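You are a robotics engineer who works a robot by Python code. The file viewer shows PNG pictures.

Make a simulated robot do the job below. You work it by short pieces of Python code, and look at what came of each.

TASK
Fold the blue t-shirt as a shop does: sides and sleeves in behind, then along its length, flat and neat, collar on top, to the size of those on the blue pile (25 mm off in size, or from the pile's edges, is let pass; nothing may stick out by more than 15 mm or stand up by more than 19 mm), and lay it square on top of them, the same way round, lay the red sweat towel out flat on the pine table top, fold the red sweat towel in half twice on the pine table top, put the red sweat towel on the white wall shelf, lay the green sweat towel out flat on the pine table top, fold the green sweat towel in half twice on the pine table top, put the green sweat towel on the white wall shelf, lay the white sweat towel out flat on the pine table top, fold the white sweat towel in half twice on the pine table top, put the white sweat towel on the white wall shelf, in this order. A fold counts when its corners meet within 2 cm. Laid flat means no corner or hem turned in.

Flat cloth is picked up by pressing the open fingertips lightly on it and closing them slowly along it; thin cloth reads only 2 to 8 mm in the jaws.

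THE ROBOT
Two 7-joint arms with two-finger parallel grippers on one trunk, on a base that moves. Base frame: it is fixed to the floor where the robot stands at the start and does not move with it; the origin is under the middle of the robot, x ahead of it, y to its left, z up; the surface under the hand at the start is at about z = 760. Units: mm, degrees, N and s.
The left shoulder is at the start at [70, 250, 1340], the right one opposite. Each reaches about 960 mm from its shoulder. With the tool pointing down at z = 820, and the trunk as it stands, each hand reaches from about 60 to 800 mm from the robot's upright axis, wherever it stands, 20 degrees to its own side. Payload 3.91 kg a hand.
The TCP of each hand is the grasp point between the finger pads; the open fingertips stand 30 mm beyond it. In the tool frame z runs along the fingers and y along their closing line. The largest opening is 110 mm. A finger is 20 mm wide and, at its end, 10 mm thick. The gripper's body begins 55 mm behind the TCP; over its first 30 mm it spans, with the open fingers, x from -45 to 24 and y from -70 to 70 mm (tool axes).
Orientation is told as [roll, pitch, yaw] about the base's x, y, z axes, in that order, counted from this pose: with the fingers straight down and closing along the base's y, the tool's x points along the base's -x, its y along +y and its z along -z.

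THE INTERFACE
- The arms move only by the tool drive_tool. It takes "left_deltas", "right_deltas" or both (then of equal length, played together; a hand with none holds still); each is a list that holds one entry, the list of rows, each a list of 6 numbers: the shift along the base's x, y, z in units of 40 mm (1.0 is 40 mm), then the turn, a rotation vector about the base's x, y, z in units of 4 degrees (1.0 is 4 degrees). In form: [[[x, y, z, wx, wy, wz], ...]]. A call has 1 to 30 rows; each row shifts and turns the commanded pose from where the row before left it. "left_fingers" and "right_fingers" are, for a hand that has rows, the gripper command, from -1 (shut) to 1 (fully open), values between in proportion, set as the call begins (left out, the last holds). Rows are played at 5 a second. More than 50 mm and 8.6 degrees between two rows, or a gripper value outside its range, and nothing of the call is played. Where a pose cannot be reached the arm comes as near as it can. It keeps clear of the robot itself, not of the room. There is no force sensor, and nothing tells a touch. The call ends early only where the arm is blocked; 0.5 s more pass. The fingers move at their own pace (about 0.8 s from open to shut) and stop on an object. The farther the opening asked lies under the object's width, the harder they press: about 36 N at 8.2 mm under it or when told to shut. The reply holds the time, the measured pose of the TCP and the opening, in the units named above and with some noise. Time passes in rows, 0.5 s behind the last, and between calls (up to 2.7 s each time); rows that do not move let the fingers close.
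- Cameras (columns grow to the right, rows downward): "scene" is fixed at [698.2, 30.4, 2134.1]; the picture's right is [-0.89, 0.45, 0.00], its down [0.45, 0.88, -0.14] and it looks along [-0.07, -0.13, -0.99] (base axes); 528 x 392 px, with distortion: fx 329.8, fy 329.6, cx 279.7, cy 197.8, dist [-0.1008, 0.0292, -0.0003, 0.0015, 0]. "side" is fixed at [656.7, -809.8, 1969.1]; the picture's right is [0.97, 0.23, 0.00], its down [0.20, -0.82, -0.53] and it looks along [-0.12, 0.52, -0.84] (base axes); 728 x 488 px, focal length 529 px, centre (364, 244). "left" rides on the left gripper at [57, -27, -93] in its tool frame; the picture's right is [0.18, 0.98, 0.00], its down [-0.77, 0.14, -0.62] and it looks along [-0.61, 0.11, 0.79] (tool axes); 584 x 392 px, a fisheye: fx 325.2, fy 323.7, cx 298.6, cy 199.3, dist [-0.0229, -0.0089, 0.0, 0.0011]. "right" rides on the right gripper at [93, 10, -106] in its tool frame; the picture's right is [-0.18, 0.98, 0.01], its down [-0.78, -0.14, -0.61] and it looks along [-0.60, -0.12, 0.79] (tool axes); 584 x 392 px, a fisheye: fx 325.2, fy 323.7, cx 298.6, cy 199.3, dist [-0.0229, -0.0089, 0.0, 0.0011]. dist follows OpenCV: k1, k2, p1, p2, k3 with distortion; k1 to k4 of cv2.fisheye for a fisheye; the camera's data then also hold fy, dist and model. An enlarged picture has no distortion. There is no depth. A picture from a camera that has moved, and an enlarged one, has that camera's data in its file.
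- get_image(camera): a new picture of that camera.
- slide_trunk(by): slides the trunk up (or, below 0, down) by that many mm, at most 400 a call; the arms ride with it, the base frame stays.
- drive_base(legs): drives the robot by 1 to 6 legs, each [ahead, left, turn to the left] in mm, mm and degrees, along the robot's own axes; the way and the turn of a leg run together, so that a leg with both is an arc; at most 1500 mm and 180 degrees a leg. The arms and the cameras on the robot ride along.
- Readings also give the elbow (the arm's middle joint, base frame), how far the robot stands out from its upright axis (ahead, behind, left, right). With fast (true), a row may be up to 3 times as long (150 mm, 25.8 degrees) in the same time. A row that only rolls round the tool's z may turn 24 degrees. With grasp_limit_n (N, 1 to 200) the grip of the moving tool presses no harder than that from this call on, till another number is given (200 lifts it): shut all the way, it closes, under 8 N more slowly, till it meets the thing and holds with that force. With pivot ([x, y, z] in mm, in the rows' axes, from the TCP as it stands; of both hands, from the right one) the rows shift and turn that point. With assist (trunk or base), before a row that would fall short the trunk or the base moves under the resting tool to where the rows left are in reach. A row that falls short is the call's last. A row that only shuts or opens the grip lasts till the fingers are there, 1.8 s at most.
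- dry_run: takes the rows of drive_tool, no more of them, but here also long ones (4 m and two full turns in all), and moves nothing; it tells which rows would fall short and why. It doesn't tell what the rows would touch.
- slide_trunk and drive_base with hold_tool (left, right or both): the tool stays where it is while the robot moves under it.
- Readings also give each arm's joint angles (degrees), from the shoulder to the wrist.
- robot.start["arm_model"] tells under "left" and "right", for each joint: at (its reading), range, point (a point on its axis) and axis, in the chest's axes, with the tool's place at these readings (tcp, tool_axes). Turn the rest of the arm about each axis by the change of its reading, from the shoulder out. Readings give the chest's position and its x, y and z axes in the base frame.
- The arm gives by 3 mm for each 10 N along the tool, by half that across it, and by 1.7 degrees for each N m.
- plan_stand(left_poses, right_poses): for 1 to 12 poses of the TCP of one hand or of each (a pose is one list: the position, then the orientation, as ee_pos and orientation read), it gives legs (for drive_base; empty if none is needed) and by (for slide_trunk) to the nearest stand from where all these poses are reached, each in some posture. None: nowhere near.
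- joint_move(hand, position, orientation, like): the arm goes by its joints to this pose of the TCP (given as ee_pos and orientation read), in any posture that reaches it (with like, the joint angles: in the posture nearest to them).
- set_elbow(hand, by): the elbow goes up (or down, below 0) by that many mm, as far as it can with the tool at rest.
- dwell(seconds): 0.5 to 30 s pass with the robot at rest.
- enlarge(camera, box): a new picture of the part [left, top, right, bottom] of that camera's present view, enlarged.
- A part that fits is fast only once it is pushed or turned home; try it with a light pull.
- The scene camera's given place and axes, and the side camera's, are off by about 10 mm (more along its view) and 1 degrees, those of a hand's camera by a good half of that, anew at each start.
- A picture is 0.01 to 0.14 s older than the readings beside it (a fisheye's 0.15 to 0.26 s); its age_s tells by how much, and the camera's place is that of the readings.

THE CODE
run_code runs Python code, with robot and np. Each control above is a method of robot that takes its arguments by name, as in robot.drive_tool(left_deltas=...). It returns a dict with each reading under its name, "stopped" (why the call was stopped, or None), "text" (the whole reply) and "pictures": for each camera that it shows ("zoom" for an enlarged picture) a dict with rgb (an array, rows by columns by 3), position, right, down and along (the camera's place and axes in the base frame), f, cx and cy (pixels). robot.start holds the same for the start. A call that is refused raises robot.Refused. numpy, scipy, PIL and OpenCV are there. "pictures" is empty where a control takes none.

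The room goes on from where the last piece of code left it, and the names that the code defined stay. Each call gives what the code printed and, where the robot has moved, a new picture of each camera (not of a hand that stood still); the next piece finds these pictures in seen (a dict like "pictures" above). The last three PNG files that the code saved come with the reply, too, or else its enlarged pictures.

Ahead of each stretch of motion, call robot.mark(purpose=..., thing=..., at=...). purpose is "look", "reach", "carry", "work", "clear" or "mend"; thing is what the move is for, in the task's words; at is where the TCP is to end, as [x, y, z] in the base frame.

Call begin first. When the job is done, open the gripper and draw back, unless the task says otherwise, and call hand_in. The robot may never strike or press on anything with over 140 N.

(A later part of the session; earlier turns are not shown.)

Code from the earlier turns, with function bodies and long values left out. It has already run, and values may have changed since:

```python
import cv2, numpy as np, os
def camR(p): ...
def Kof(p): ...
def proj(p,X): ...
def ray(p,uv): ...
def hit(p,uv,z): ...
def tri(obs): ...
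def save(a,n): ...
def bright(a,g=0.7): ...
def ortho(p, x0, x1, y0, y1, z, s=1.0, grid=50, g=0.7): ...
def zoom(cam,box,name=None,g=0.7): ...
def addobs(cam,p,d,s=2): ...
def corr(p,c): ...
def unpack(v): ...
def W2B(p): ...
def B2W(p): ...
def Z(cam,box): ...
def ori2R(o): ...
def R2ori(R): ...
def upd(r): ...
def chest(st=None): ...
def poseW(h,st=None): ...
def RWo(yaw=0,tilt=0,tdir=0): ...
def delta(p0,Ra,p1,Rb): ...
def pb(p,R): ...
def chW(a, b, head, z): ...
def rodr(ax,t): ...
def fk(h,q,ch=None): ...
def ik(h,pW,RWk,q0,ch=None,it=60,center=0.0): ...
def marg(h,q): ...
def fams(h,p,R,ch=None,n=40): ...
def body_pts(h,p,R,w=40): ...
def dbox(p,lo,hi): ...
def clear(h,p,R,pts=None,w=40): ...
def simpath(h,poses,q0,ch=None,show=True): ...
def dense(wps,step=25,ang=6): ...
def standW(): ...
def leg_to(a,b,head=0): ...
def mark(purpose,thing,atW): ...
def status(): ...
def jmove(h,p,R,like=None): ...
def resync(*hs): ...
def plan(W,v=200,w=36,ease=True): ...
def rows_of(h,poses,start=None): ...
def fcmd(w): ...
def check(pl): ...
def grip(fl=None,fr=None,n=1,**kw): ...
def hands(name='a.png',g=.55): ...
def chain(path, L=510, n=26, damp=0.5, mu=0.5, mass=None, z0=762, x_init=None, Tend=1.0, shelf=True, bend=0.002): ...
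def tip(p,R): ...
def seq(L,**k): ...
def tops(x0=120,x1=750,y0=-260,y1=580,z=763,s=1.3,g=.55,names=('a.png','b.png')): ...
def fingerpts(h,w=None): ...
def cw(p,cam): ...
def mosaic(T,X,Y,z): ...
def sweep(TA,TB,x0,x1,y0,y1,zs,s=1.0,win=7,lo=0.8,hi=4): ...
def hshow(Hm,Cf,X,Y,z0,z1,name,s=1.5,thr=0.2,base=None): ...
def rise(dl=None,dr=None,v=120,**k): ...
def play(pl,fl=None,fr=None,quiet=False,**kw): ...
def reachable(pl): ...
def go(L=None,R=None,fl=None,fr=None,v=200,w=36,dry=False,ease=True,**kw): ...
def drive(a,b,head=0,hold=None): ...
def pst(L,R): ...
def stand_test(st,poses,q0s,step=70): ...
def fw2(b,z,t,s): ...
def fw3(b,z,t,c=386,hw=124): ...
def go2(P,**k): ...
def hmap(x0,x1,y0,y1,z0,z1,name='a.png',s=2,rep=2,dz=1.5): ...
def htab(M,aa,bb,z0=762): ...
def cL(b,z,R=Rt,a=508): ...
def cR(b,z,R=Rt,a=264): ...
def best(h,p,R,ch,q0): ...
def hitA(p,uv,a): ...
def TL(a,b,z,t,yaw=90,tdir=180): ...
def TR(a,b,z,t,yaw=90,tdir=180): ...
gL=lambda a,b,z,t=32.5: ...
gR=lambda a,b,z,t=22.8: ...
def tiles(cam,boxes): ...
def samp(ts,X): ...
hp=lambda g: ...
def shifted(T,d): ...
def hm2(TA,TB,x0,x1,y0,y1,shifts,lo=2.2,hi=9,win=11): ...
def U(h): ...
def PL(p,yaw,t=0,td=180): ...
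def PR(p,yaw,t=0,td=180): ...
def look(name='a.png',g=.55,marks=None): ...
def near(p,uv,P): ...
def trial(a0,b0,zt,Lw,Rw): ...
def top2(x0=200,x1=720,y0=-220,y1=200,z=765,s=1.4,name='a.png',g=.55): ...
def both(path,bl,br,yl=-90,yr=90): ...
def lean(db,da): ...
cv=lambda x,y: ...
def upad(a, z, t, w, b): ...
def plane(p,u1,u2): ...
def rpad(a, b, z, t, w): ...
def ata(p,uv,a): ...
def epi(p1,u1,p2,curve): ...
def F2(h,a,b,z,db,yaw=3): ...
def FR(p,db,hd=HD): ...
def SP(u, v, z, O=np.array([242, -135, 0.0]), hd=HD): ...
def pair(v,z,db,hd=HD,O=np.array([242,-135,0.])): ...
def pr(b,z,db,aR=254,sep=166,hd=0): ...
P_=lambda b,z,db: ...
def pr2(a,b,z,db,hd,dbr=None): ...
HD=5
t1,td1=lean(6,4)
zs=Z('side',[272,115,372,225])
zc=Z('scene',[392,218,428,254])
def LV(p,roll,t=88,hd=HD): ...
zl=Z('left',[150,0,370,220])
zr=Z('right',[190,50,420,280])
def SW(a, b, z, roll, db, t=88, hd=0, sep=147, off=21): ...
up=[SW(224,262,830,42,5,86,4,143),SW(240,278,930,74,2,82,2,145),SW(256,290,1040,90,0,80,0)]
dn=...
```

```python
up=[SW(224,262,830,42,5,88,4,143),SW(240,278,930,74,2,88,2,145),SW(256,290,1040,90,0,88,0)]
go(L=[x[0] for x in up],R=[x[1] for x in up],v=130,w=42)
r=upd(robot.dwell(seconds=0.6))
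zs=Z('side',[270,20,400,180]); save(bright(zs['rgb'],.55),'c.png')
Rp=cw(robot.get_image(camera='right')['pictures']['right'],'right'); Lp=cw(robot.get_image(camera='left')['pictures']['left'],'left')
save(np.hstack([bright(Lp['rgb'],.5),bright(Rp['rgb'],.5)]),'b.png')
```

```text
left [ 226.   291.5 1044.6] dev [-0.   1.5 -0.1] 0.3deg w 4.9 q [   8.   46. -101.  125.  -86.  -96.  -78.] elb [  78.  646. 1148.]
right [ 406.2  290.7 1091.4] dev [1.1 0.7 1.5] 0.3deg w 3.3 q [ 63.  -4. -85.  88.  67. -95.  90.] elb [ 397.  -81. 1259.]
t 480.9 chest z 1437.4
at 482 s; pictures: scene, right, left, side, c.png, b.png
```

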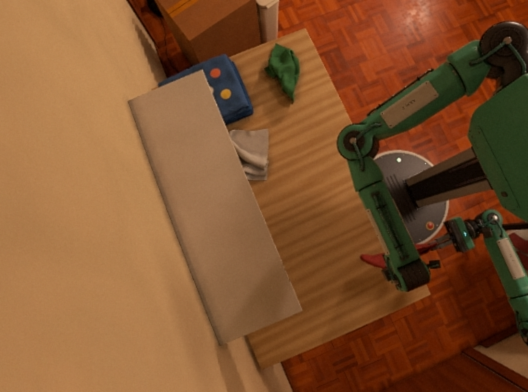

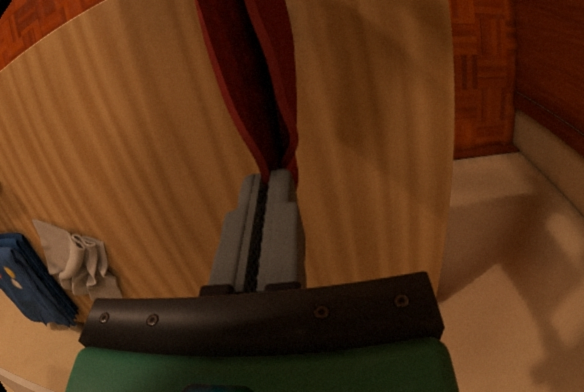

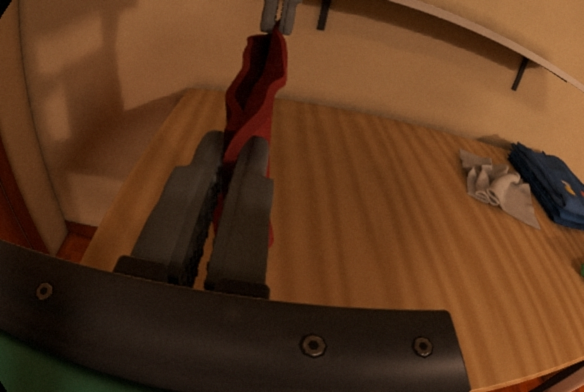

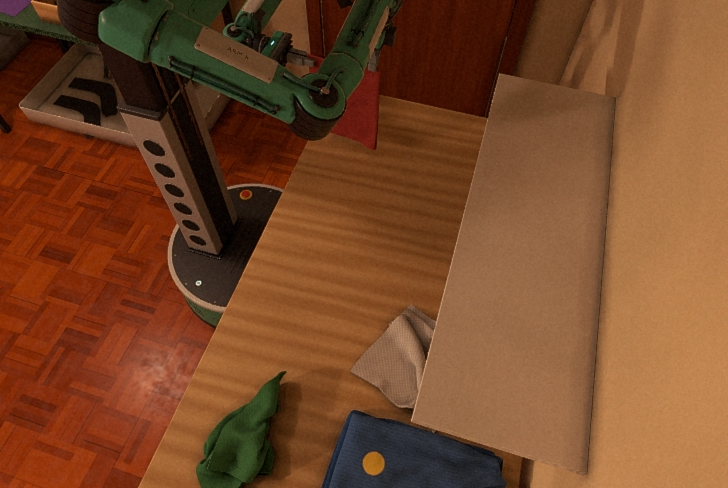

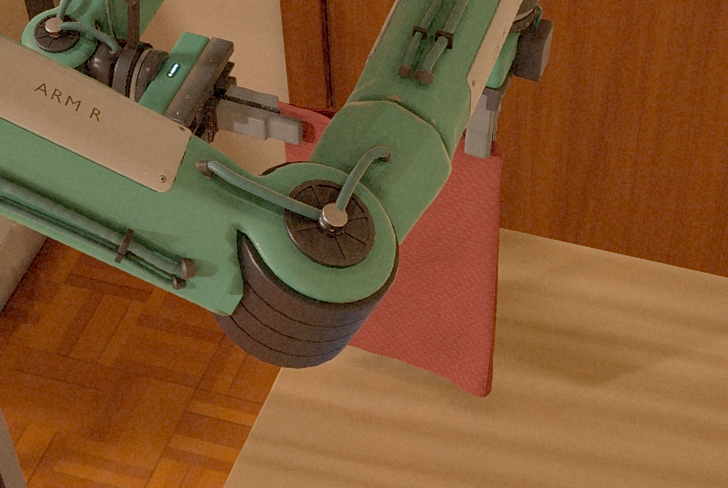

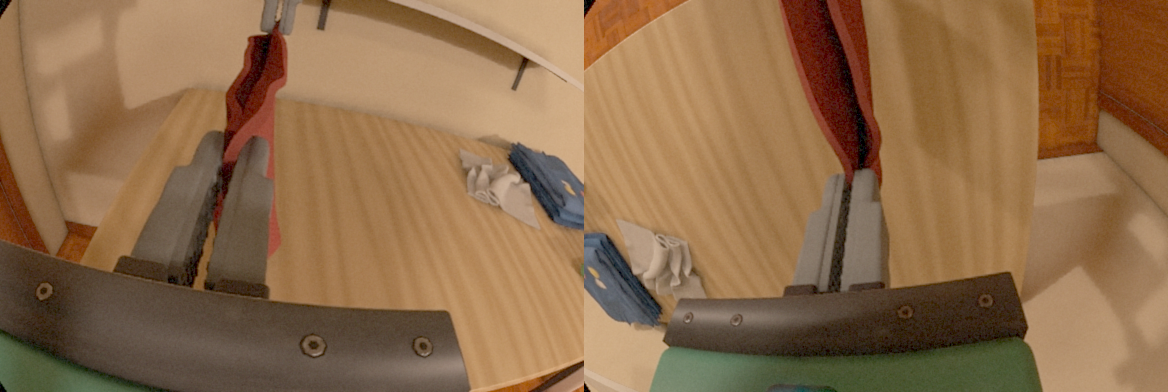

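```python
dn=[SW(256,262,1022,90,0),SW(256,220,1008,93,-2),SW(256,170,992,98,-5),SW(256,118,962,105,-8),SW(256,80,920,112,-10),SW(256,52,872,124,-12)]
mark('work','red sweat towel',[226,52,876])
go(L=[x[0] for x in dn],R=[x[1] for x in dn],v=120,w=42)
a_,b_=top2(150,500,-50,400,z=766,s=1.5,name='a.png')
Rp=cw(robot.get_image(camera='right')['pictures']['right'],'right'); Lp=cw(robot.get_image(camera='left')['pictures']['left'],'left')
save(np.hstack([bright(Lp['rgb'],.5),bright(Rp['rgb'],.5)]),'b.png')
```

```text
left [225.4  53.4 876.3] dev [-0.6  1.4 -0.4] 0.3deg w 4.9 q [   5.    5.  -99.   74.  -81.  -96. -102.] elb [  73.  388. 1039.]
right [406.2  34.3 919.5] dev [1.1 0.2 1.8] 0.4deg w 3.3 q [ 47.  35. -89. 102.  58. -66.  69.] elb [ 293. -338. 1208.]
t 486.8 chest z 1437.8
at 487 s; pictures: scene, right, left, side, a.png, b.png
```

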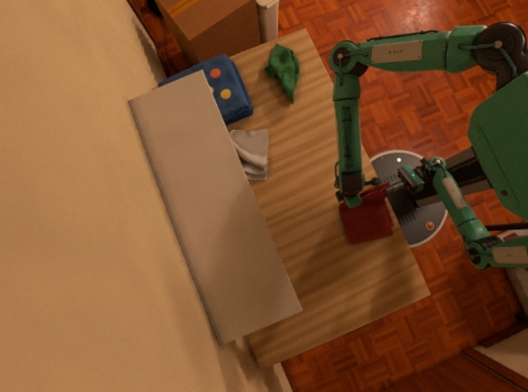

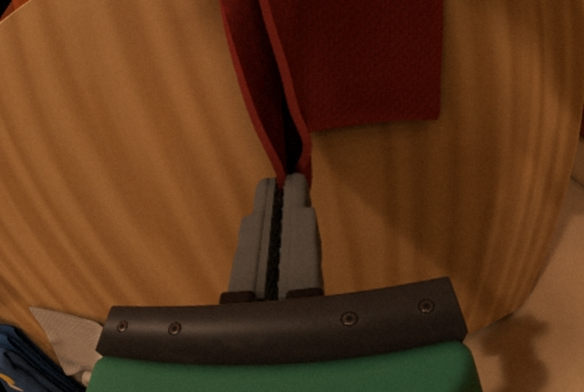

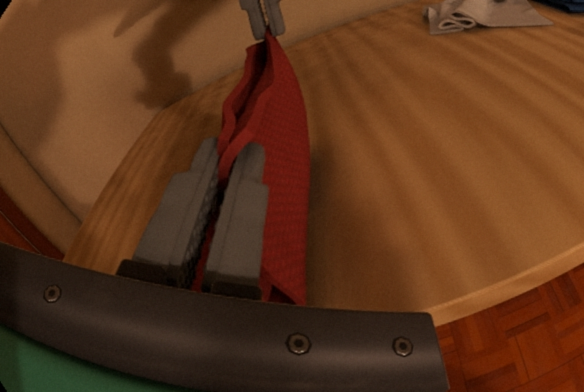

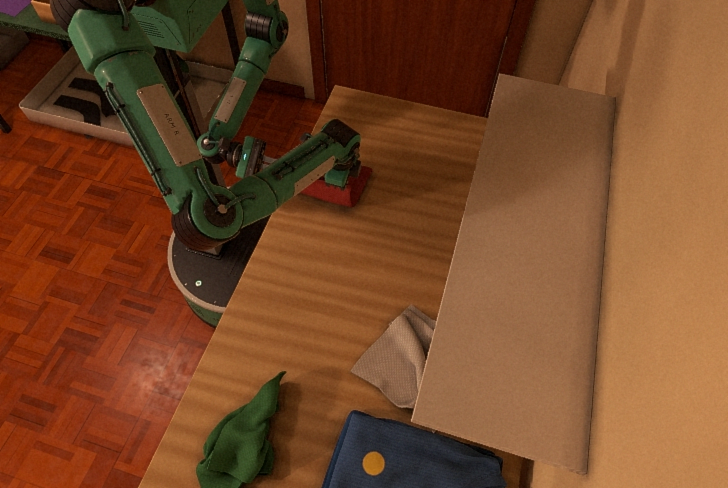

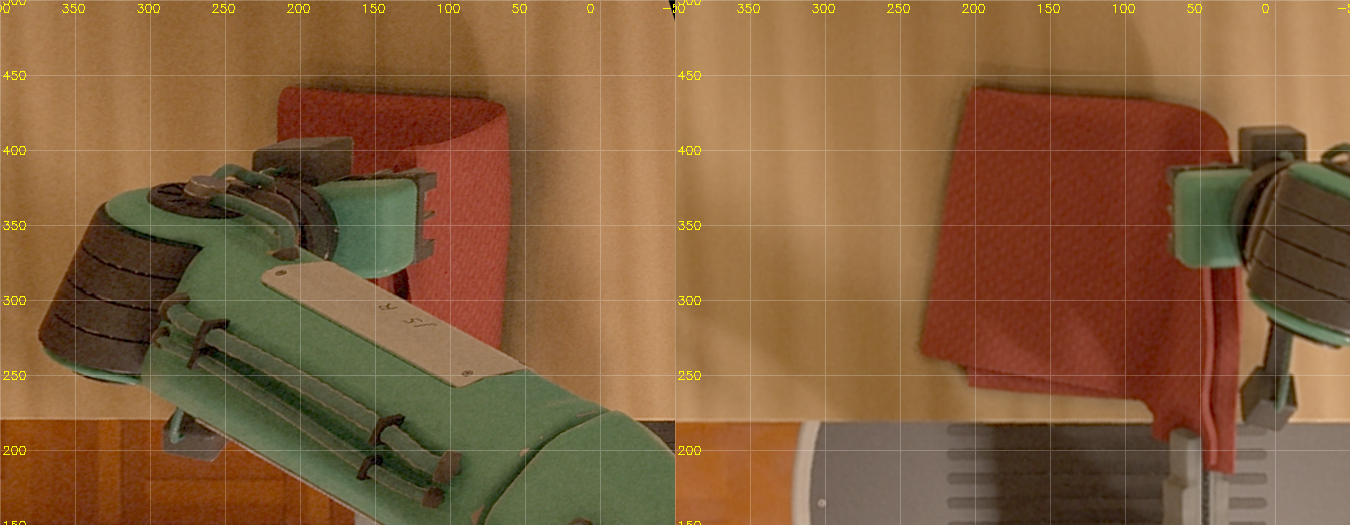

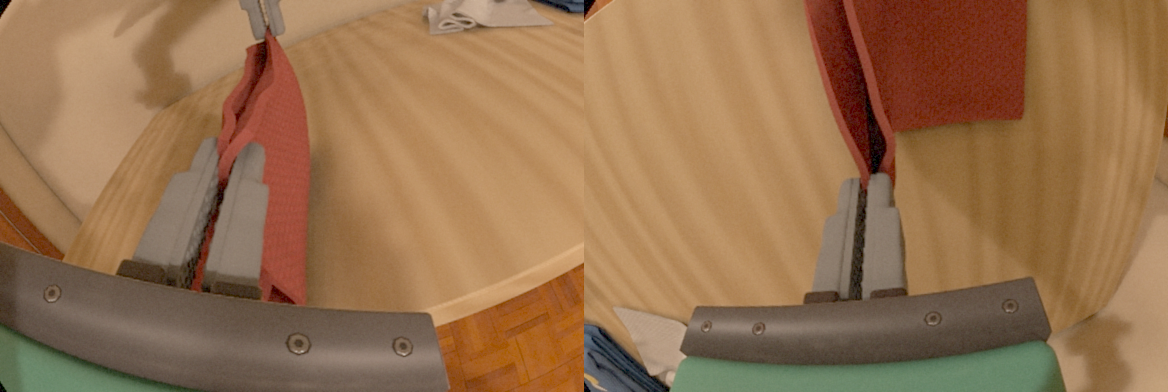

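```python
mark('work','red sweat towel',[226,-45,780])
drive(-33,40,0.3,hold='both')
dn=[SW(256,20,828,140,-16),SW(256,-12,795,160,-22),SW(256,-45,779,176,-26)]
pl=go(L=[x[0] for x in dn],R=[x[1] for x in dn],dry=True,v=100,w=42)
try: reachable(pl); ok=True
except Exception as e: print(e); ok=False
if ok:
    play(pl)
    a_,b_=top2(150,500,-120,330,z=766,s=1.5,name='a.png')
    Rp=cw(robot.get_image(camera='right')['pictures']['right'],'right'); Lp=cw(robot.get_image(camera='left')['pictures']['left'],'left')
    save(np.hstack([bright(Lp['rgb'],.5),bright(Rp['rgb'],.5)]),'b.png')
```

```text
left [225.1  52.3 876.8] ori [-86.2  55.9  93.4] w 4.9 q [   5.3   16.3  -98.8   83.5  -82.2  -95.9 -100.3] elb [  73.2  380.5 1050.1]
right [405.8  34.2 919.9] ori [12.1  3.8  0.7] w 3.3 q [ 47.6  23.7 -88.9  97.   55.9 -68.8  74.8] elb [ 319.9 -353.4 1186.1]
stand [-30.2  36.2   0.1] chest z 1437.6 t 489.3 stopped None
left err 0 margin 16 clear shelf/wall/table [507.  734.9  15.2] q end [  -7.2   -7.1  -73.3   44.1 -106.2  -81.6 -135.3] elbow [  -3.2  220.7 1045.5]
right err 0 margin 47 clear shelf/wall/table [248.5 518.5  47. ] q end [ 32.1  35.2 -79.1  84.4  67.9 -46.3  41.7] elbow [ 225.4 -424.4 1154.4]
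rows 10 dry: every row is in reach
left [226.  -45.9 783.7] dev [-0.  -0.9 -0. ] 0.1deg w 5.0 q [   3.   -6.  -99.   44.  -80.  -93. -136.] elb [  58.  225. 1043.]
right [404.7 -79.9 805.9] dev [-0.3 -0.8 -0.5] 0.2deg w 3.3 q [ 37.  36. -87.  85.  70. -42.  45.] elb [ 247. -430. 1171.]
t 491.8 chest z 1437.7
at 492 s; pictures: scene, right, left, side, a.png, b.png
```

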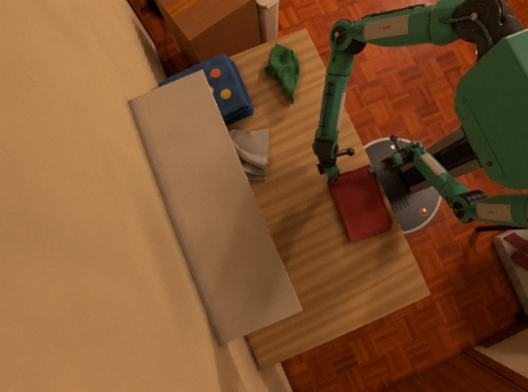

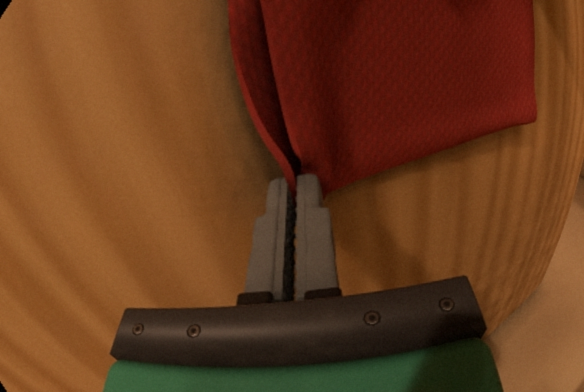

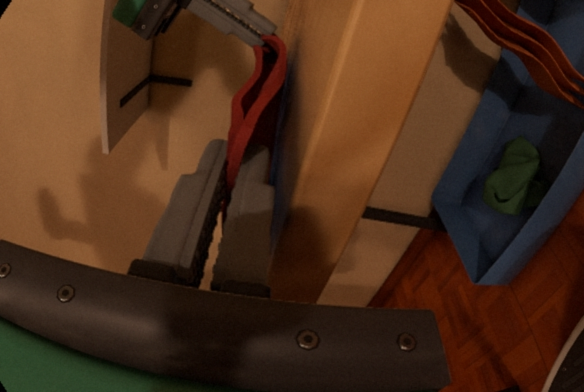

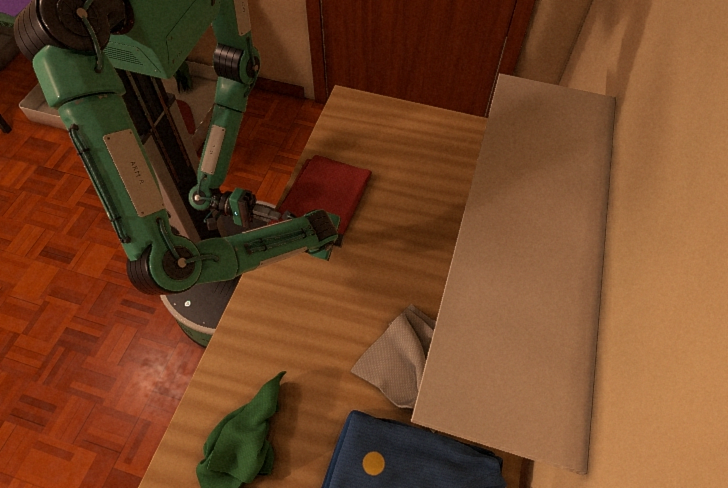

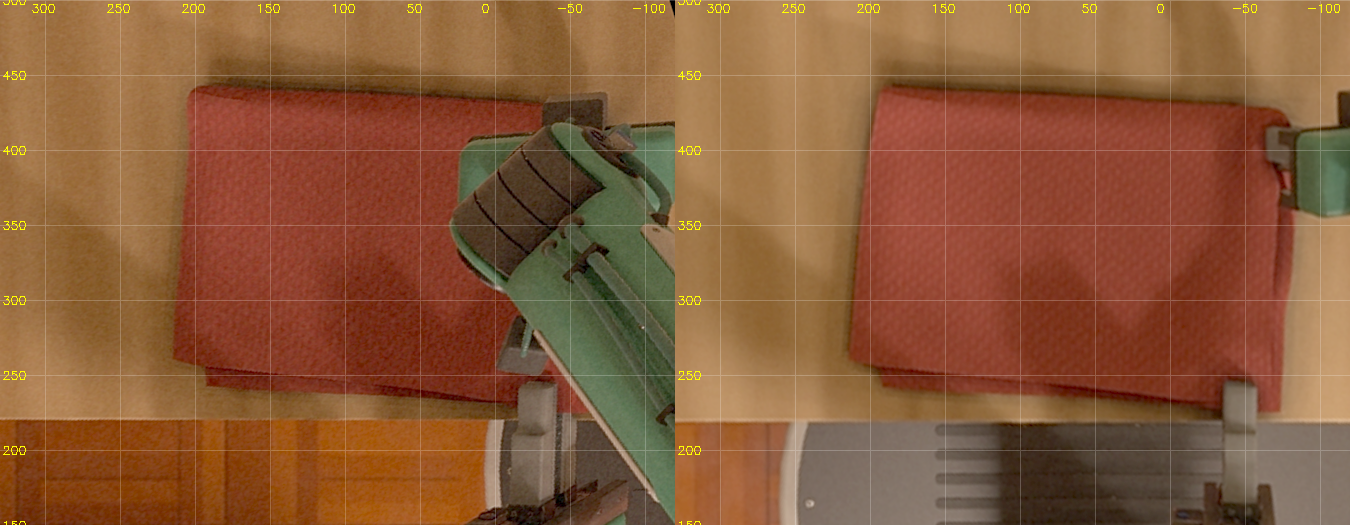

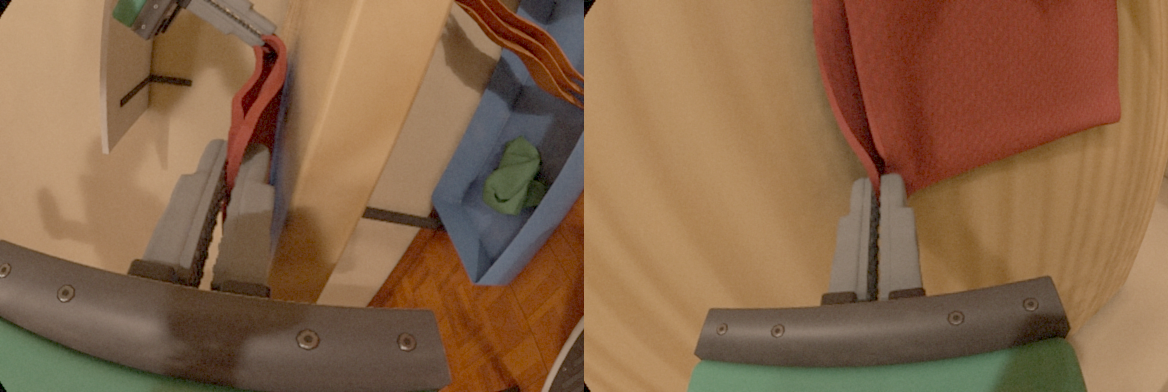

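```python
zs=Z('side',[270,145,350,235]); save(bright(zs['rgb'],.55),'c.png')
zc=Z('scene',[355,160,405,240]); save(bright(zc['rgb'],.55),'b.png')
zl=Z('left',[200,20,330,230]); save(bright(zl['rgb'],.5),'a.png')
```

```text
at 492 s; pictures: c.png, b.png, a.png
```

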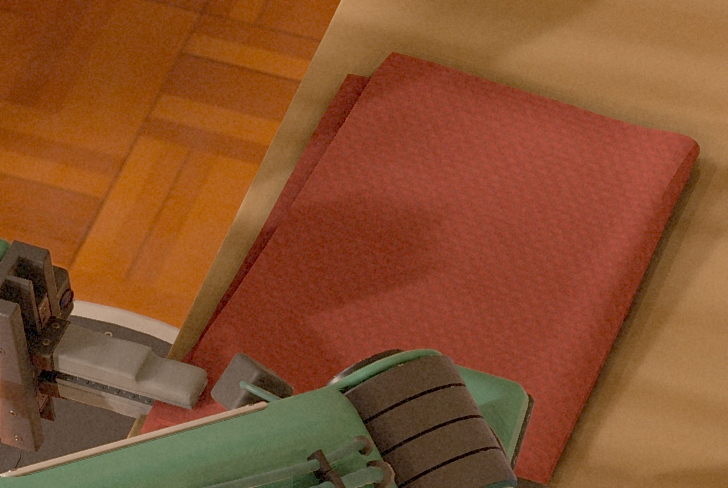

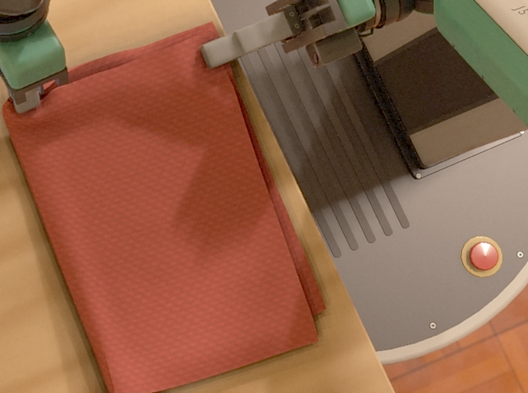

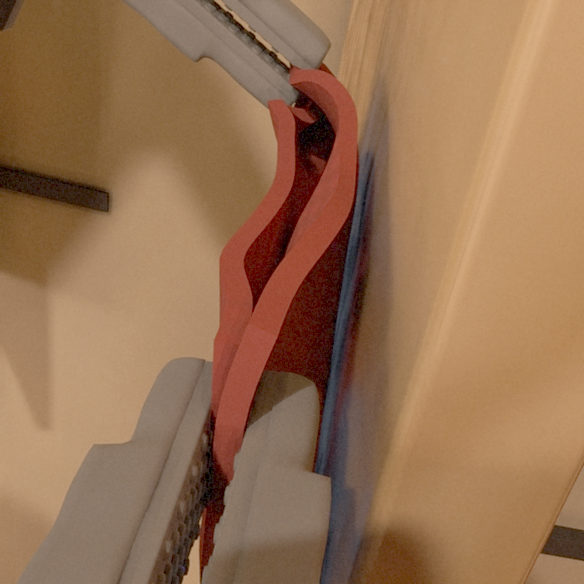

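```python
mark('mend','red sweat towel',[272,215,825])
grip(None,26,n=2)
t1,td1=lean(3,2)
Rw=[PR([404,-76,802],0,22,-80),PR([385,0,850],0,8,-60),PR([310,160,840],-3,3,30),PR([272,212,796],-5,t1,td1)]
pl=go(R=Rw,dry=True,v=190)
try: reachable(pl); ok=True
except Exception as e: print(e); ok=False
if ok:
    play(pl)
    zr=Z('right',[190,50,420,280]); save(bright(zr['rgb'],.45),'b.png')
```

```text
right [405.2 -79.4 806.1] dev [ 0.2 -0.3 -0.3] 0.2deg w 26.3 q [ 37.  36. -87.  85.  70. -42.  45.] elb [ 247. -430. 1171.]
t 492.5 chest z 1437.7
right err 0 margin 15 clear shelf/wall/table [257.6 518.6  66.7] q end [ 33.4  -8.3 -95.2  70.4  36.8 -80.8  92.6] elbow [ 255.8 -134.  1109.2]
rows 12 dry: every row is in reach
right [272.9 214.  825.6] dev [-0.2  0.4  0.7] 0.3deg w 26.3 q [ 36.  -8. -99.  71.  40. -80.  95.] elb [ 269. -133. 1117.]
t 495.8 chest z 1437.1
at 496 s; pictures: scene, right, side, b.png
```

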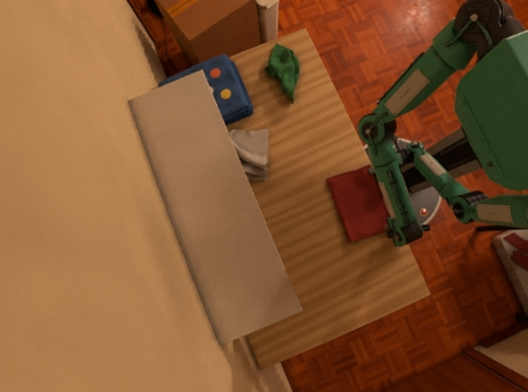

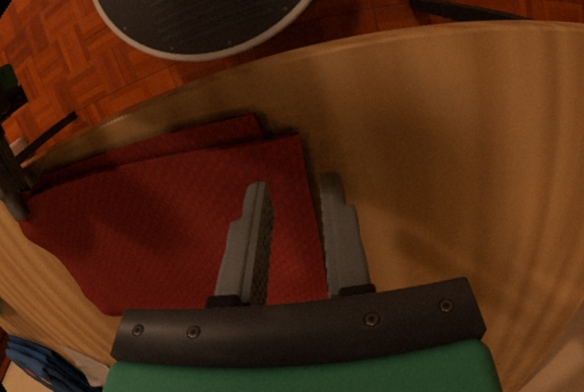

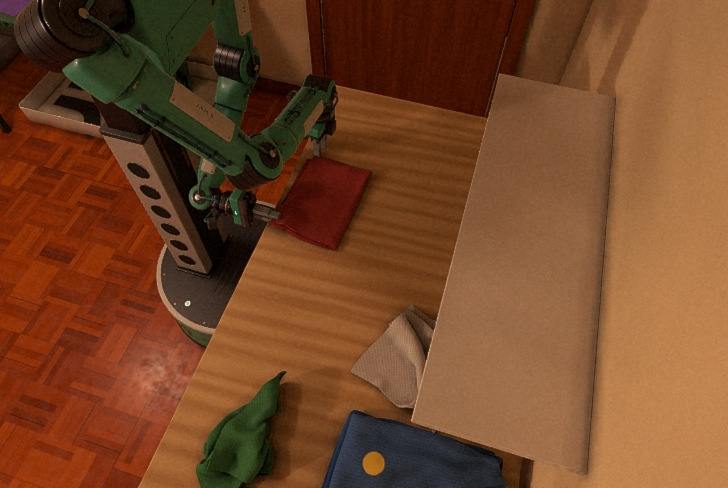

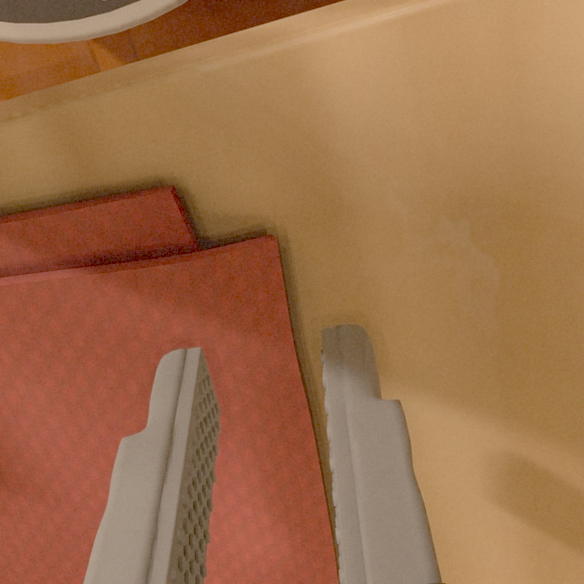

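```python
print('A',hit(zr,(169,192),764),'B',hit(zr,(273,241),766),hit(zr,(273,241),768),'B edge',hit(zr,(290,330),766))
zr2=Z('right',[0,90,280,260]); save(bright(zr2['rgb'],.45),'b.png')
```

```text
A [237.1 192.4 764. ] B [254.9 214.3 766. ] [254.1 214.7 768. ] B edge [281.5 211.8 766. ]
at 496 s; pictures: b.png
```

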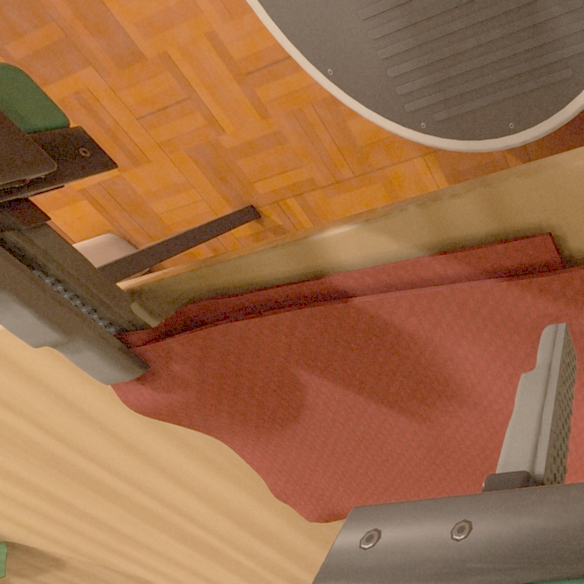

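```python
t1,td1=lean(7,1)
go(L=[LV([256,-42,779],176,88,0),LV([256,-35,779],176,88,0)],R=[PR([268,214,776],-5,t1,td1-5),PR([268,214,764.5],-5,t1,td1-5)],v=[70,30])
grip(None,0,n=3,grasp_limit_n=20)
zr=Z('right',[215,90,415,290])
go(R=[PR([268,213,780],-5,t1,td1-5)],v=40)
zr2=Z('right',[215,90,415,290]); save(np.hstack([bright(zr['rgb'],.45),bright(zr2['rgb'],.45)]),'b.png')
```

```text
left [226.  -34.9 783.6] dev [-0.   0.1 -0.1] 0.2deg w 5.0 q [   3.   -4.  -99.   46.  -80.  -93. -136.] elb [  60.  237. 1041.]
right [268.9 217.1 795.1] dev [ 0.  -0.5  1.8] 0.1deg w 26.5 q [  34.  -13. -101.   62.   40.  -78.   94.] elb [ 256. -105. 1116.]
t 497.5 chest z 1437.4
right [269.2 218.  795.1] dev [0.4 0.4 1.8] 0.3deg w 2.4 q [  34.  -13. -101.   62.   39.  -79.   94.] elb [ 256. -105. 1116.]
t 499.5 chest z 1437.4
right [268.4 216.7 809. ] dev [-0.4  0.1  0.2] 0.3deg w 0.0 q [  35.  -12. -100.   65.   40.  -81.   95.] elb [ 261. -111. 1118.]
t 500.6 chest z 1437.3
at 501 s; pictures: scene, right, left, side, b.png
```

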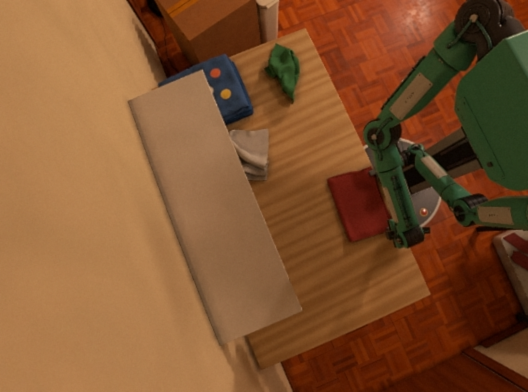

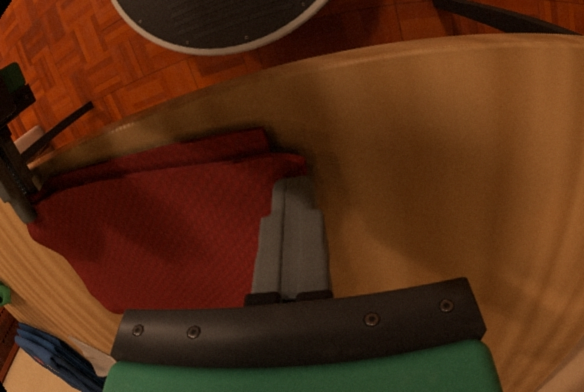

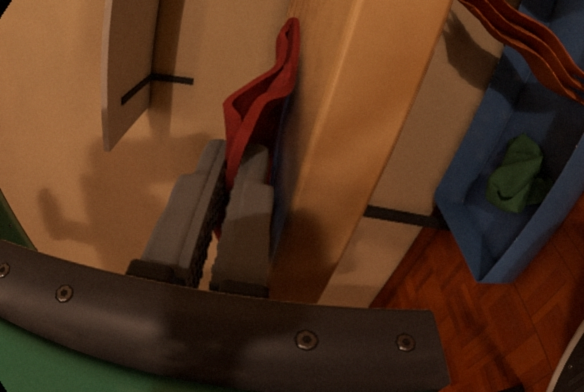

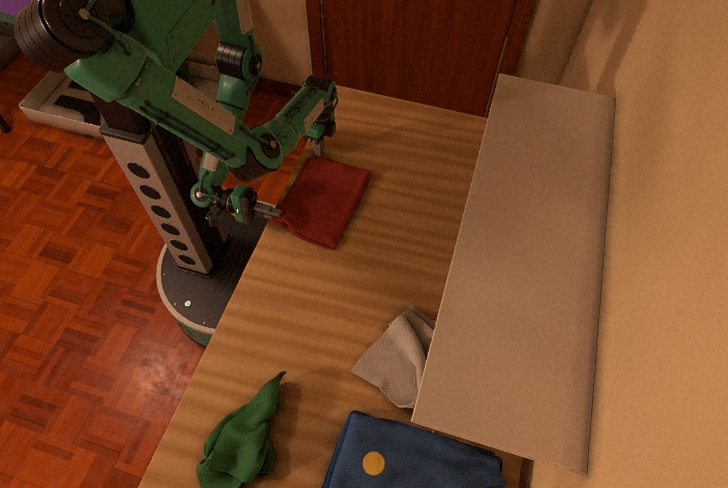

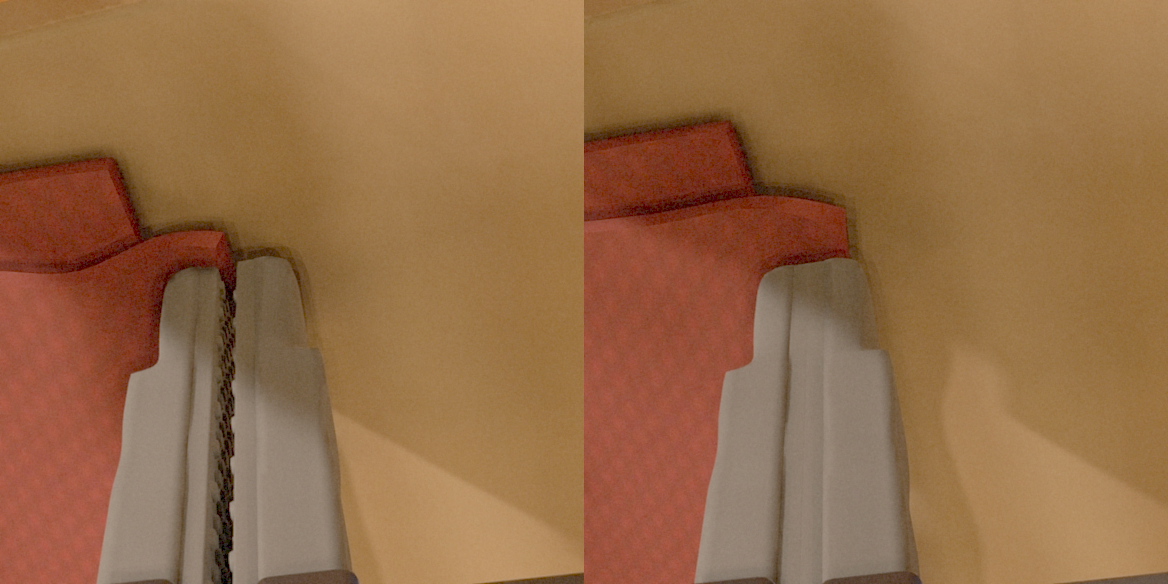

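```python
print('A',hit(zr2,(142,128),764),'B',hit(zr2,(262,215),764),hit(zr2,(180,205),768))
t1,td1=lean(12,0)
Bc=hit(zr2,(262,215),764)+[-2.5,1.5,0]
p0=np.array([Bc[0]+14,Bc[1]-12,0]); print(p0)
mark('mend','red sweat towel',[p0[0]-14,p0[1],795])
go(R=[PR(p0+[0,0,776],-5,t1,td1-5),PR(p0+[0,0,766.5],-5,t1,td1-5)],v=[50,25])
zr=Z('right',[215,90,415,290])
go(R=[PR(p0+[-14,-3,766.5],-5,t1,td1-5)],v=20)
zr2=Z('right',[215,90,415,290]); save(np.hstack([bright(zr['rgb'],.45),bright(zr2['rgb'],.45)]),'b.png')
```

```text
A [236.6 198.5 764. ] B [259.8 216.4 764. ] [252.2 202.  768. ]
[271.3 205.9   0. ]
right hand would fall short: row 2 (row 2: the arm would meet the robot's body; short by 4.0 mm and 2.0 degrees; the last pose is in reach with the trunk moved by -50.0 mm; with assist the robot looks for a place from which the rows are in reach)
Traceback (most recent call last):
  File "code263", line 6, in <module>
    go(R=[PR(p0+[0,0,776],-5,t1,td1-5),PR(p0+[0,0,766.5],-5,t1,td1-5)],v=[50,25])
    ~~^^^^^^^^^^^^^^^^^^^^^^^^^^^^^^^^^^^^^^^^^^^^^^^^^^^^^^^^^^^^^^^^^^^^^^^^^^^
  File "code57", line 21, in go
    if len(next(iter(pl.values())))>3: reachable(pl)
                                       ~~~~~~~~~^^^^
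  File "code57", line 14, in reachable
    if 'every row' not in t: print(t); raise RuntimeError('not in reach')
                                       ^^^^^^^^^^^^^^^^^^^^^^^^^^^^^^^^^^
RuntimeError: not in reach
at 501 s; pictures: scene, side
```

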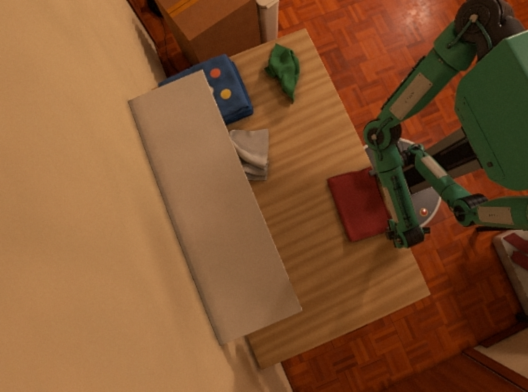

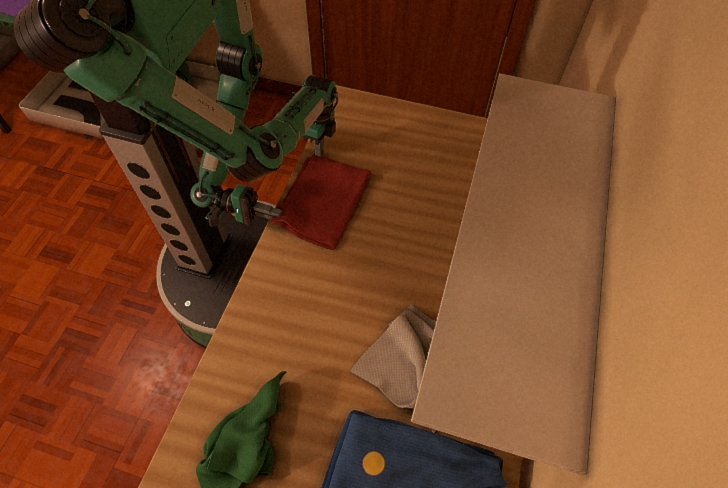

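```python
t1,td1=lean(2,1)
p0=np.array([269,215,0.])
go(R=[PR(p0+[0,0,775],-5,t1,td1-5),PR(p0+[0,0,766],-5,t1,td1-5)],v=[40,25])
zr=Z('right',[215,90,415,290])
go(R=[PR(p0+[-16,-2,766],-5,t1,td1-5)],v=20)
zr2=Z('right',[215,90,415,290]); save(np.hstack([bright(zr['rgb'],.45),bright(zr2['rgb'],.45)]),'b.png')
```

```text
right [269.3 215.8 796.1] dev [-0.4 -0.2  1.1] 0.3deg w 0.0 q [  34.   -9. -100.   66.   38.  -75.   94.] elb [ 257. -127. 1111.]
t 501.7 chest z 1437.4
right [254.1 213.5 795.6] dev [ 0.5 -0.5  0.6] 0.3deg w 0.0 q [  34.   -9. -101.   68.   37.  -75.   97.] elb [ 255. -130. 1108.]
t 503.2 chest z 1437.1
at 503 s; pictures: scene, right, side, b.png
```

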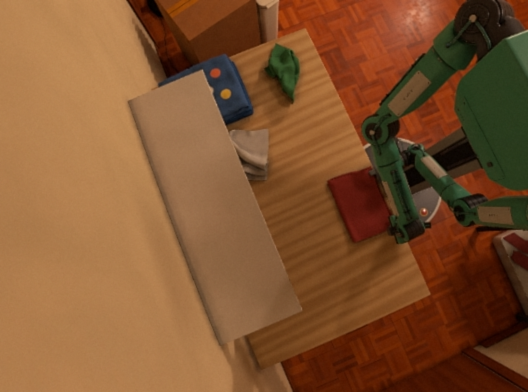

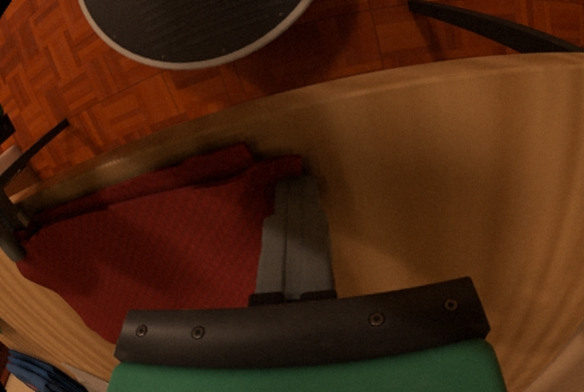

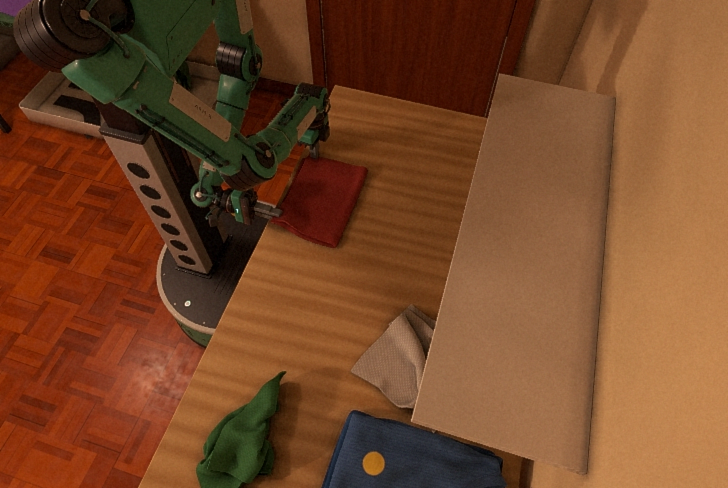

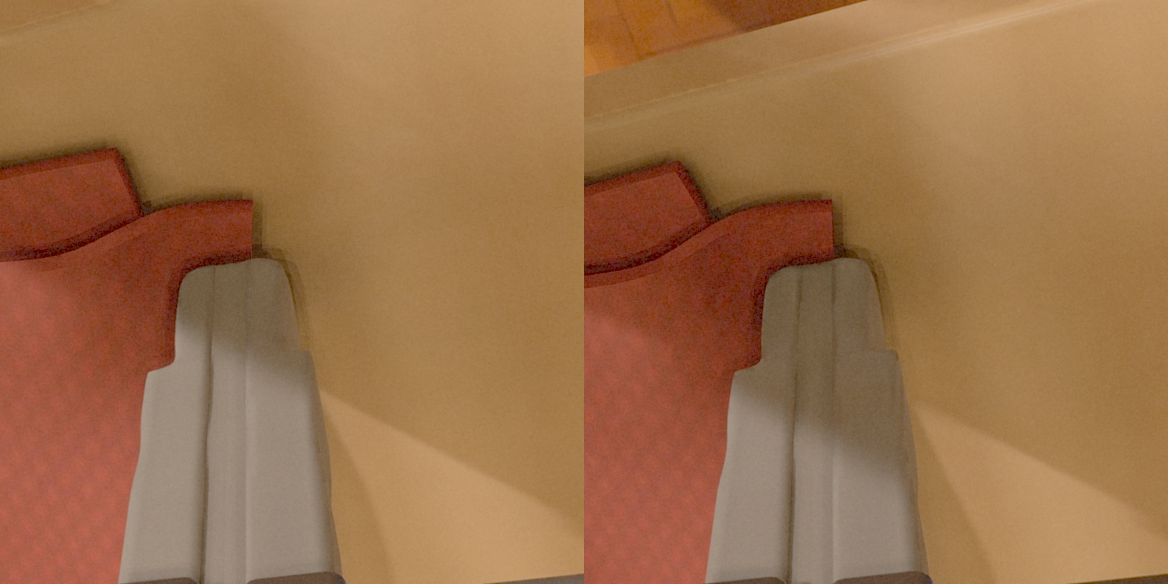

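```python
Rw=[PR([253,212,782],0,2,90),PR([246,206,795],55,0),PR([240,203,792],110,0)]
pl=go(R=Rw,dry=True,v=80,w=80)
reachable(pl); play(pl,fr=30)
zr=Z('right',[200,70,400,270]); save(bright(zr['rgb'],.45),'b.png')
```

```text
right err 0 margin 15 clear shelf/wall/table [411.8 662.9  58.6] q end [ 29.9  -4.5 -95.9  77.4  30.7 -79.9 -18.9] elbow [ 236.9 -158.4 1092.7]
rows 16 dry: every row is in reach
right [239.7 201.9 821.1] dev [-0.3 -1.1  0.1] 0.4deg w 30.0 q [  49.  -11. -120.   78.   51.  -66.   -2.] elb [ 328. -120. 1173.]
t 506.7 chest z 1437.7
at 507 s; pictures: scene, right, side, b.png
```

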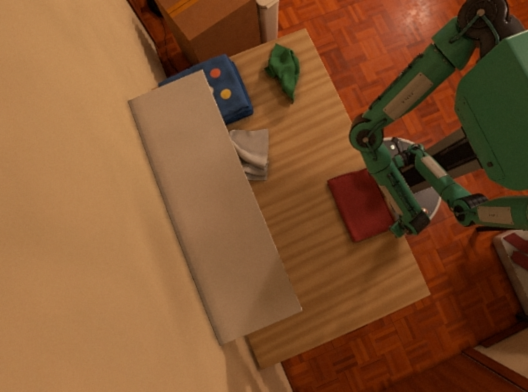

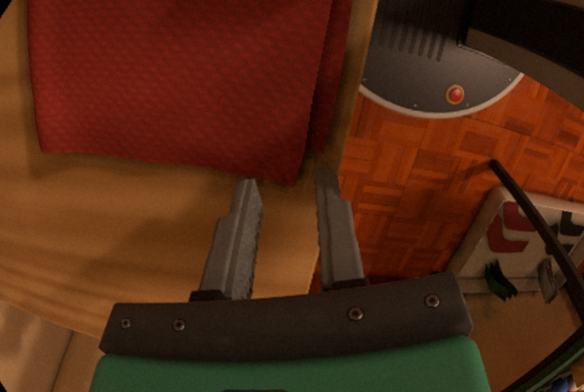

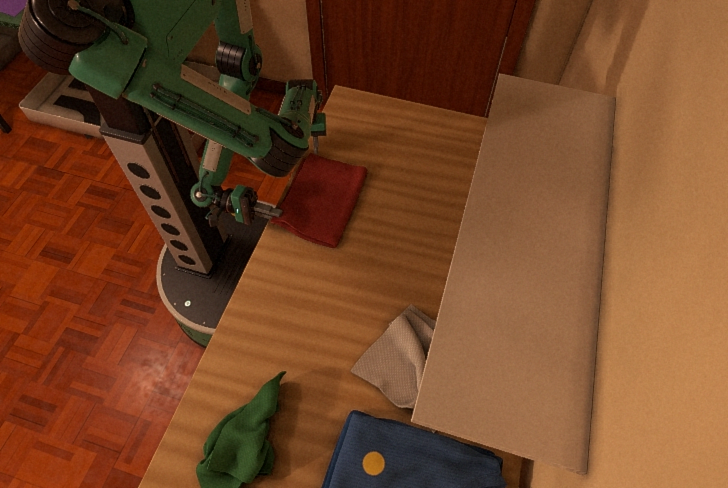

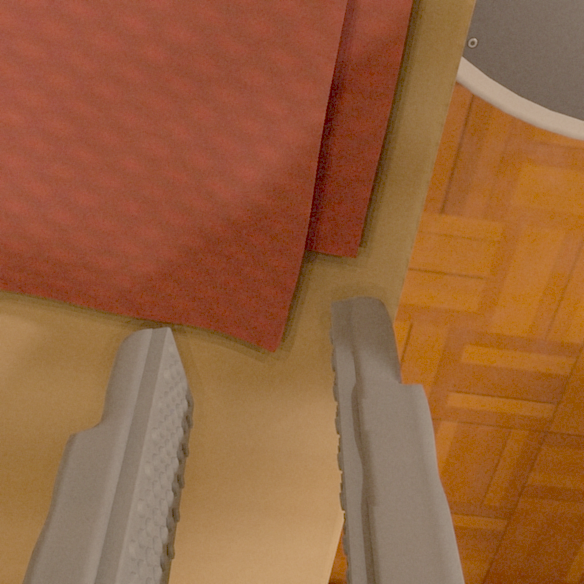

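```python
def hitH(h,z_,uv,z):
    R_=poseW(h)[1]; c={'right':(2.7,1.5),'left':(-2.6,-0.6)}[h]; d0={'right':160,'left':135}[h]
    d=ray(z_,uv)[0]; d=d/np.linalg.norm(d)+(R_[:,0]*c[0]+R_[:,1]*c[1])/d0; o=np.array(z_['position'])
    return o+d*(z-o[2])/d[2]
A_,B_=hitH('right',zr,(358,257),767),hitH('right',zr,(276,352),768); X_=hitH('right',zr,(307,250),770); print(A_,B_,X_,hitH('right',zr,(160,322),768),hitH('right',zr,(398,310),763))
```

```text
[220.1 189.7 767. ] [233.4 216.4 768. ] [231.5 188.3 770. ] [260.3 212.7 768. ] [207.4 203.5 763. ]
at 507 s; pictures: none, as the robot has not moved
```

```python
mark('mend','red sweat towel',[216,178,796])
go(R=[PR([217,179,780],100,0),PR([216,178,765.5],100,0)],fr=0,v=[60,25],grasp_limit_n=10)
zr=Z('right',[200,90,400,290])
go(L=[LV([256,-54,779],178,88,0)],v=20)
zr2=Z('right',[200,90,400,290]); save(np.hstack([bright(zr['rgb'],.45),bright(zr2['rgb'],.45)]),'b.png')
a_,b_=top2(150,500,-120,330,z=766,s=1.5,name='a.png')
```

```text
right [216.1 178.  796.3] dev [0.1 0.  1.8] 0.3deg w 0.0 q [  44.   -8. -120.   79.   45.  -66.   10.] elb [ 311. -141. 1149.]
t 508.6 chest z 1437.8
left [226.1 -53.6 783.8] dev [0.1 0.4 0.1] 0.4deg w 5.0 q [   3.   -8.  -98.   42.  -80.  -93. -138.] elb [  56.  214. 1045.]
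t 510.1 chest z 1437.7
at 510 s; pictures: scene, right, left, side, b.png, a.png
```

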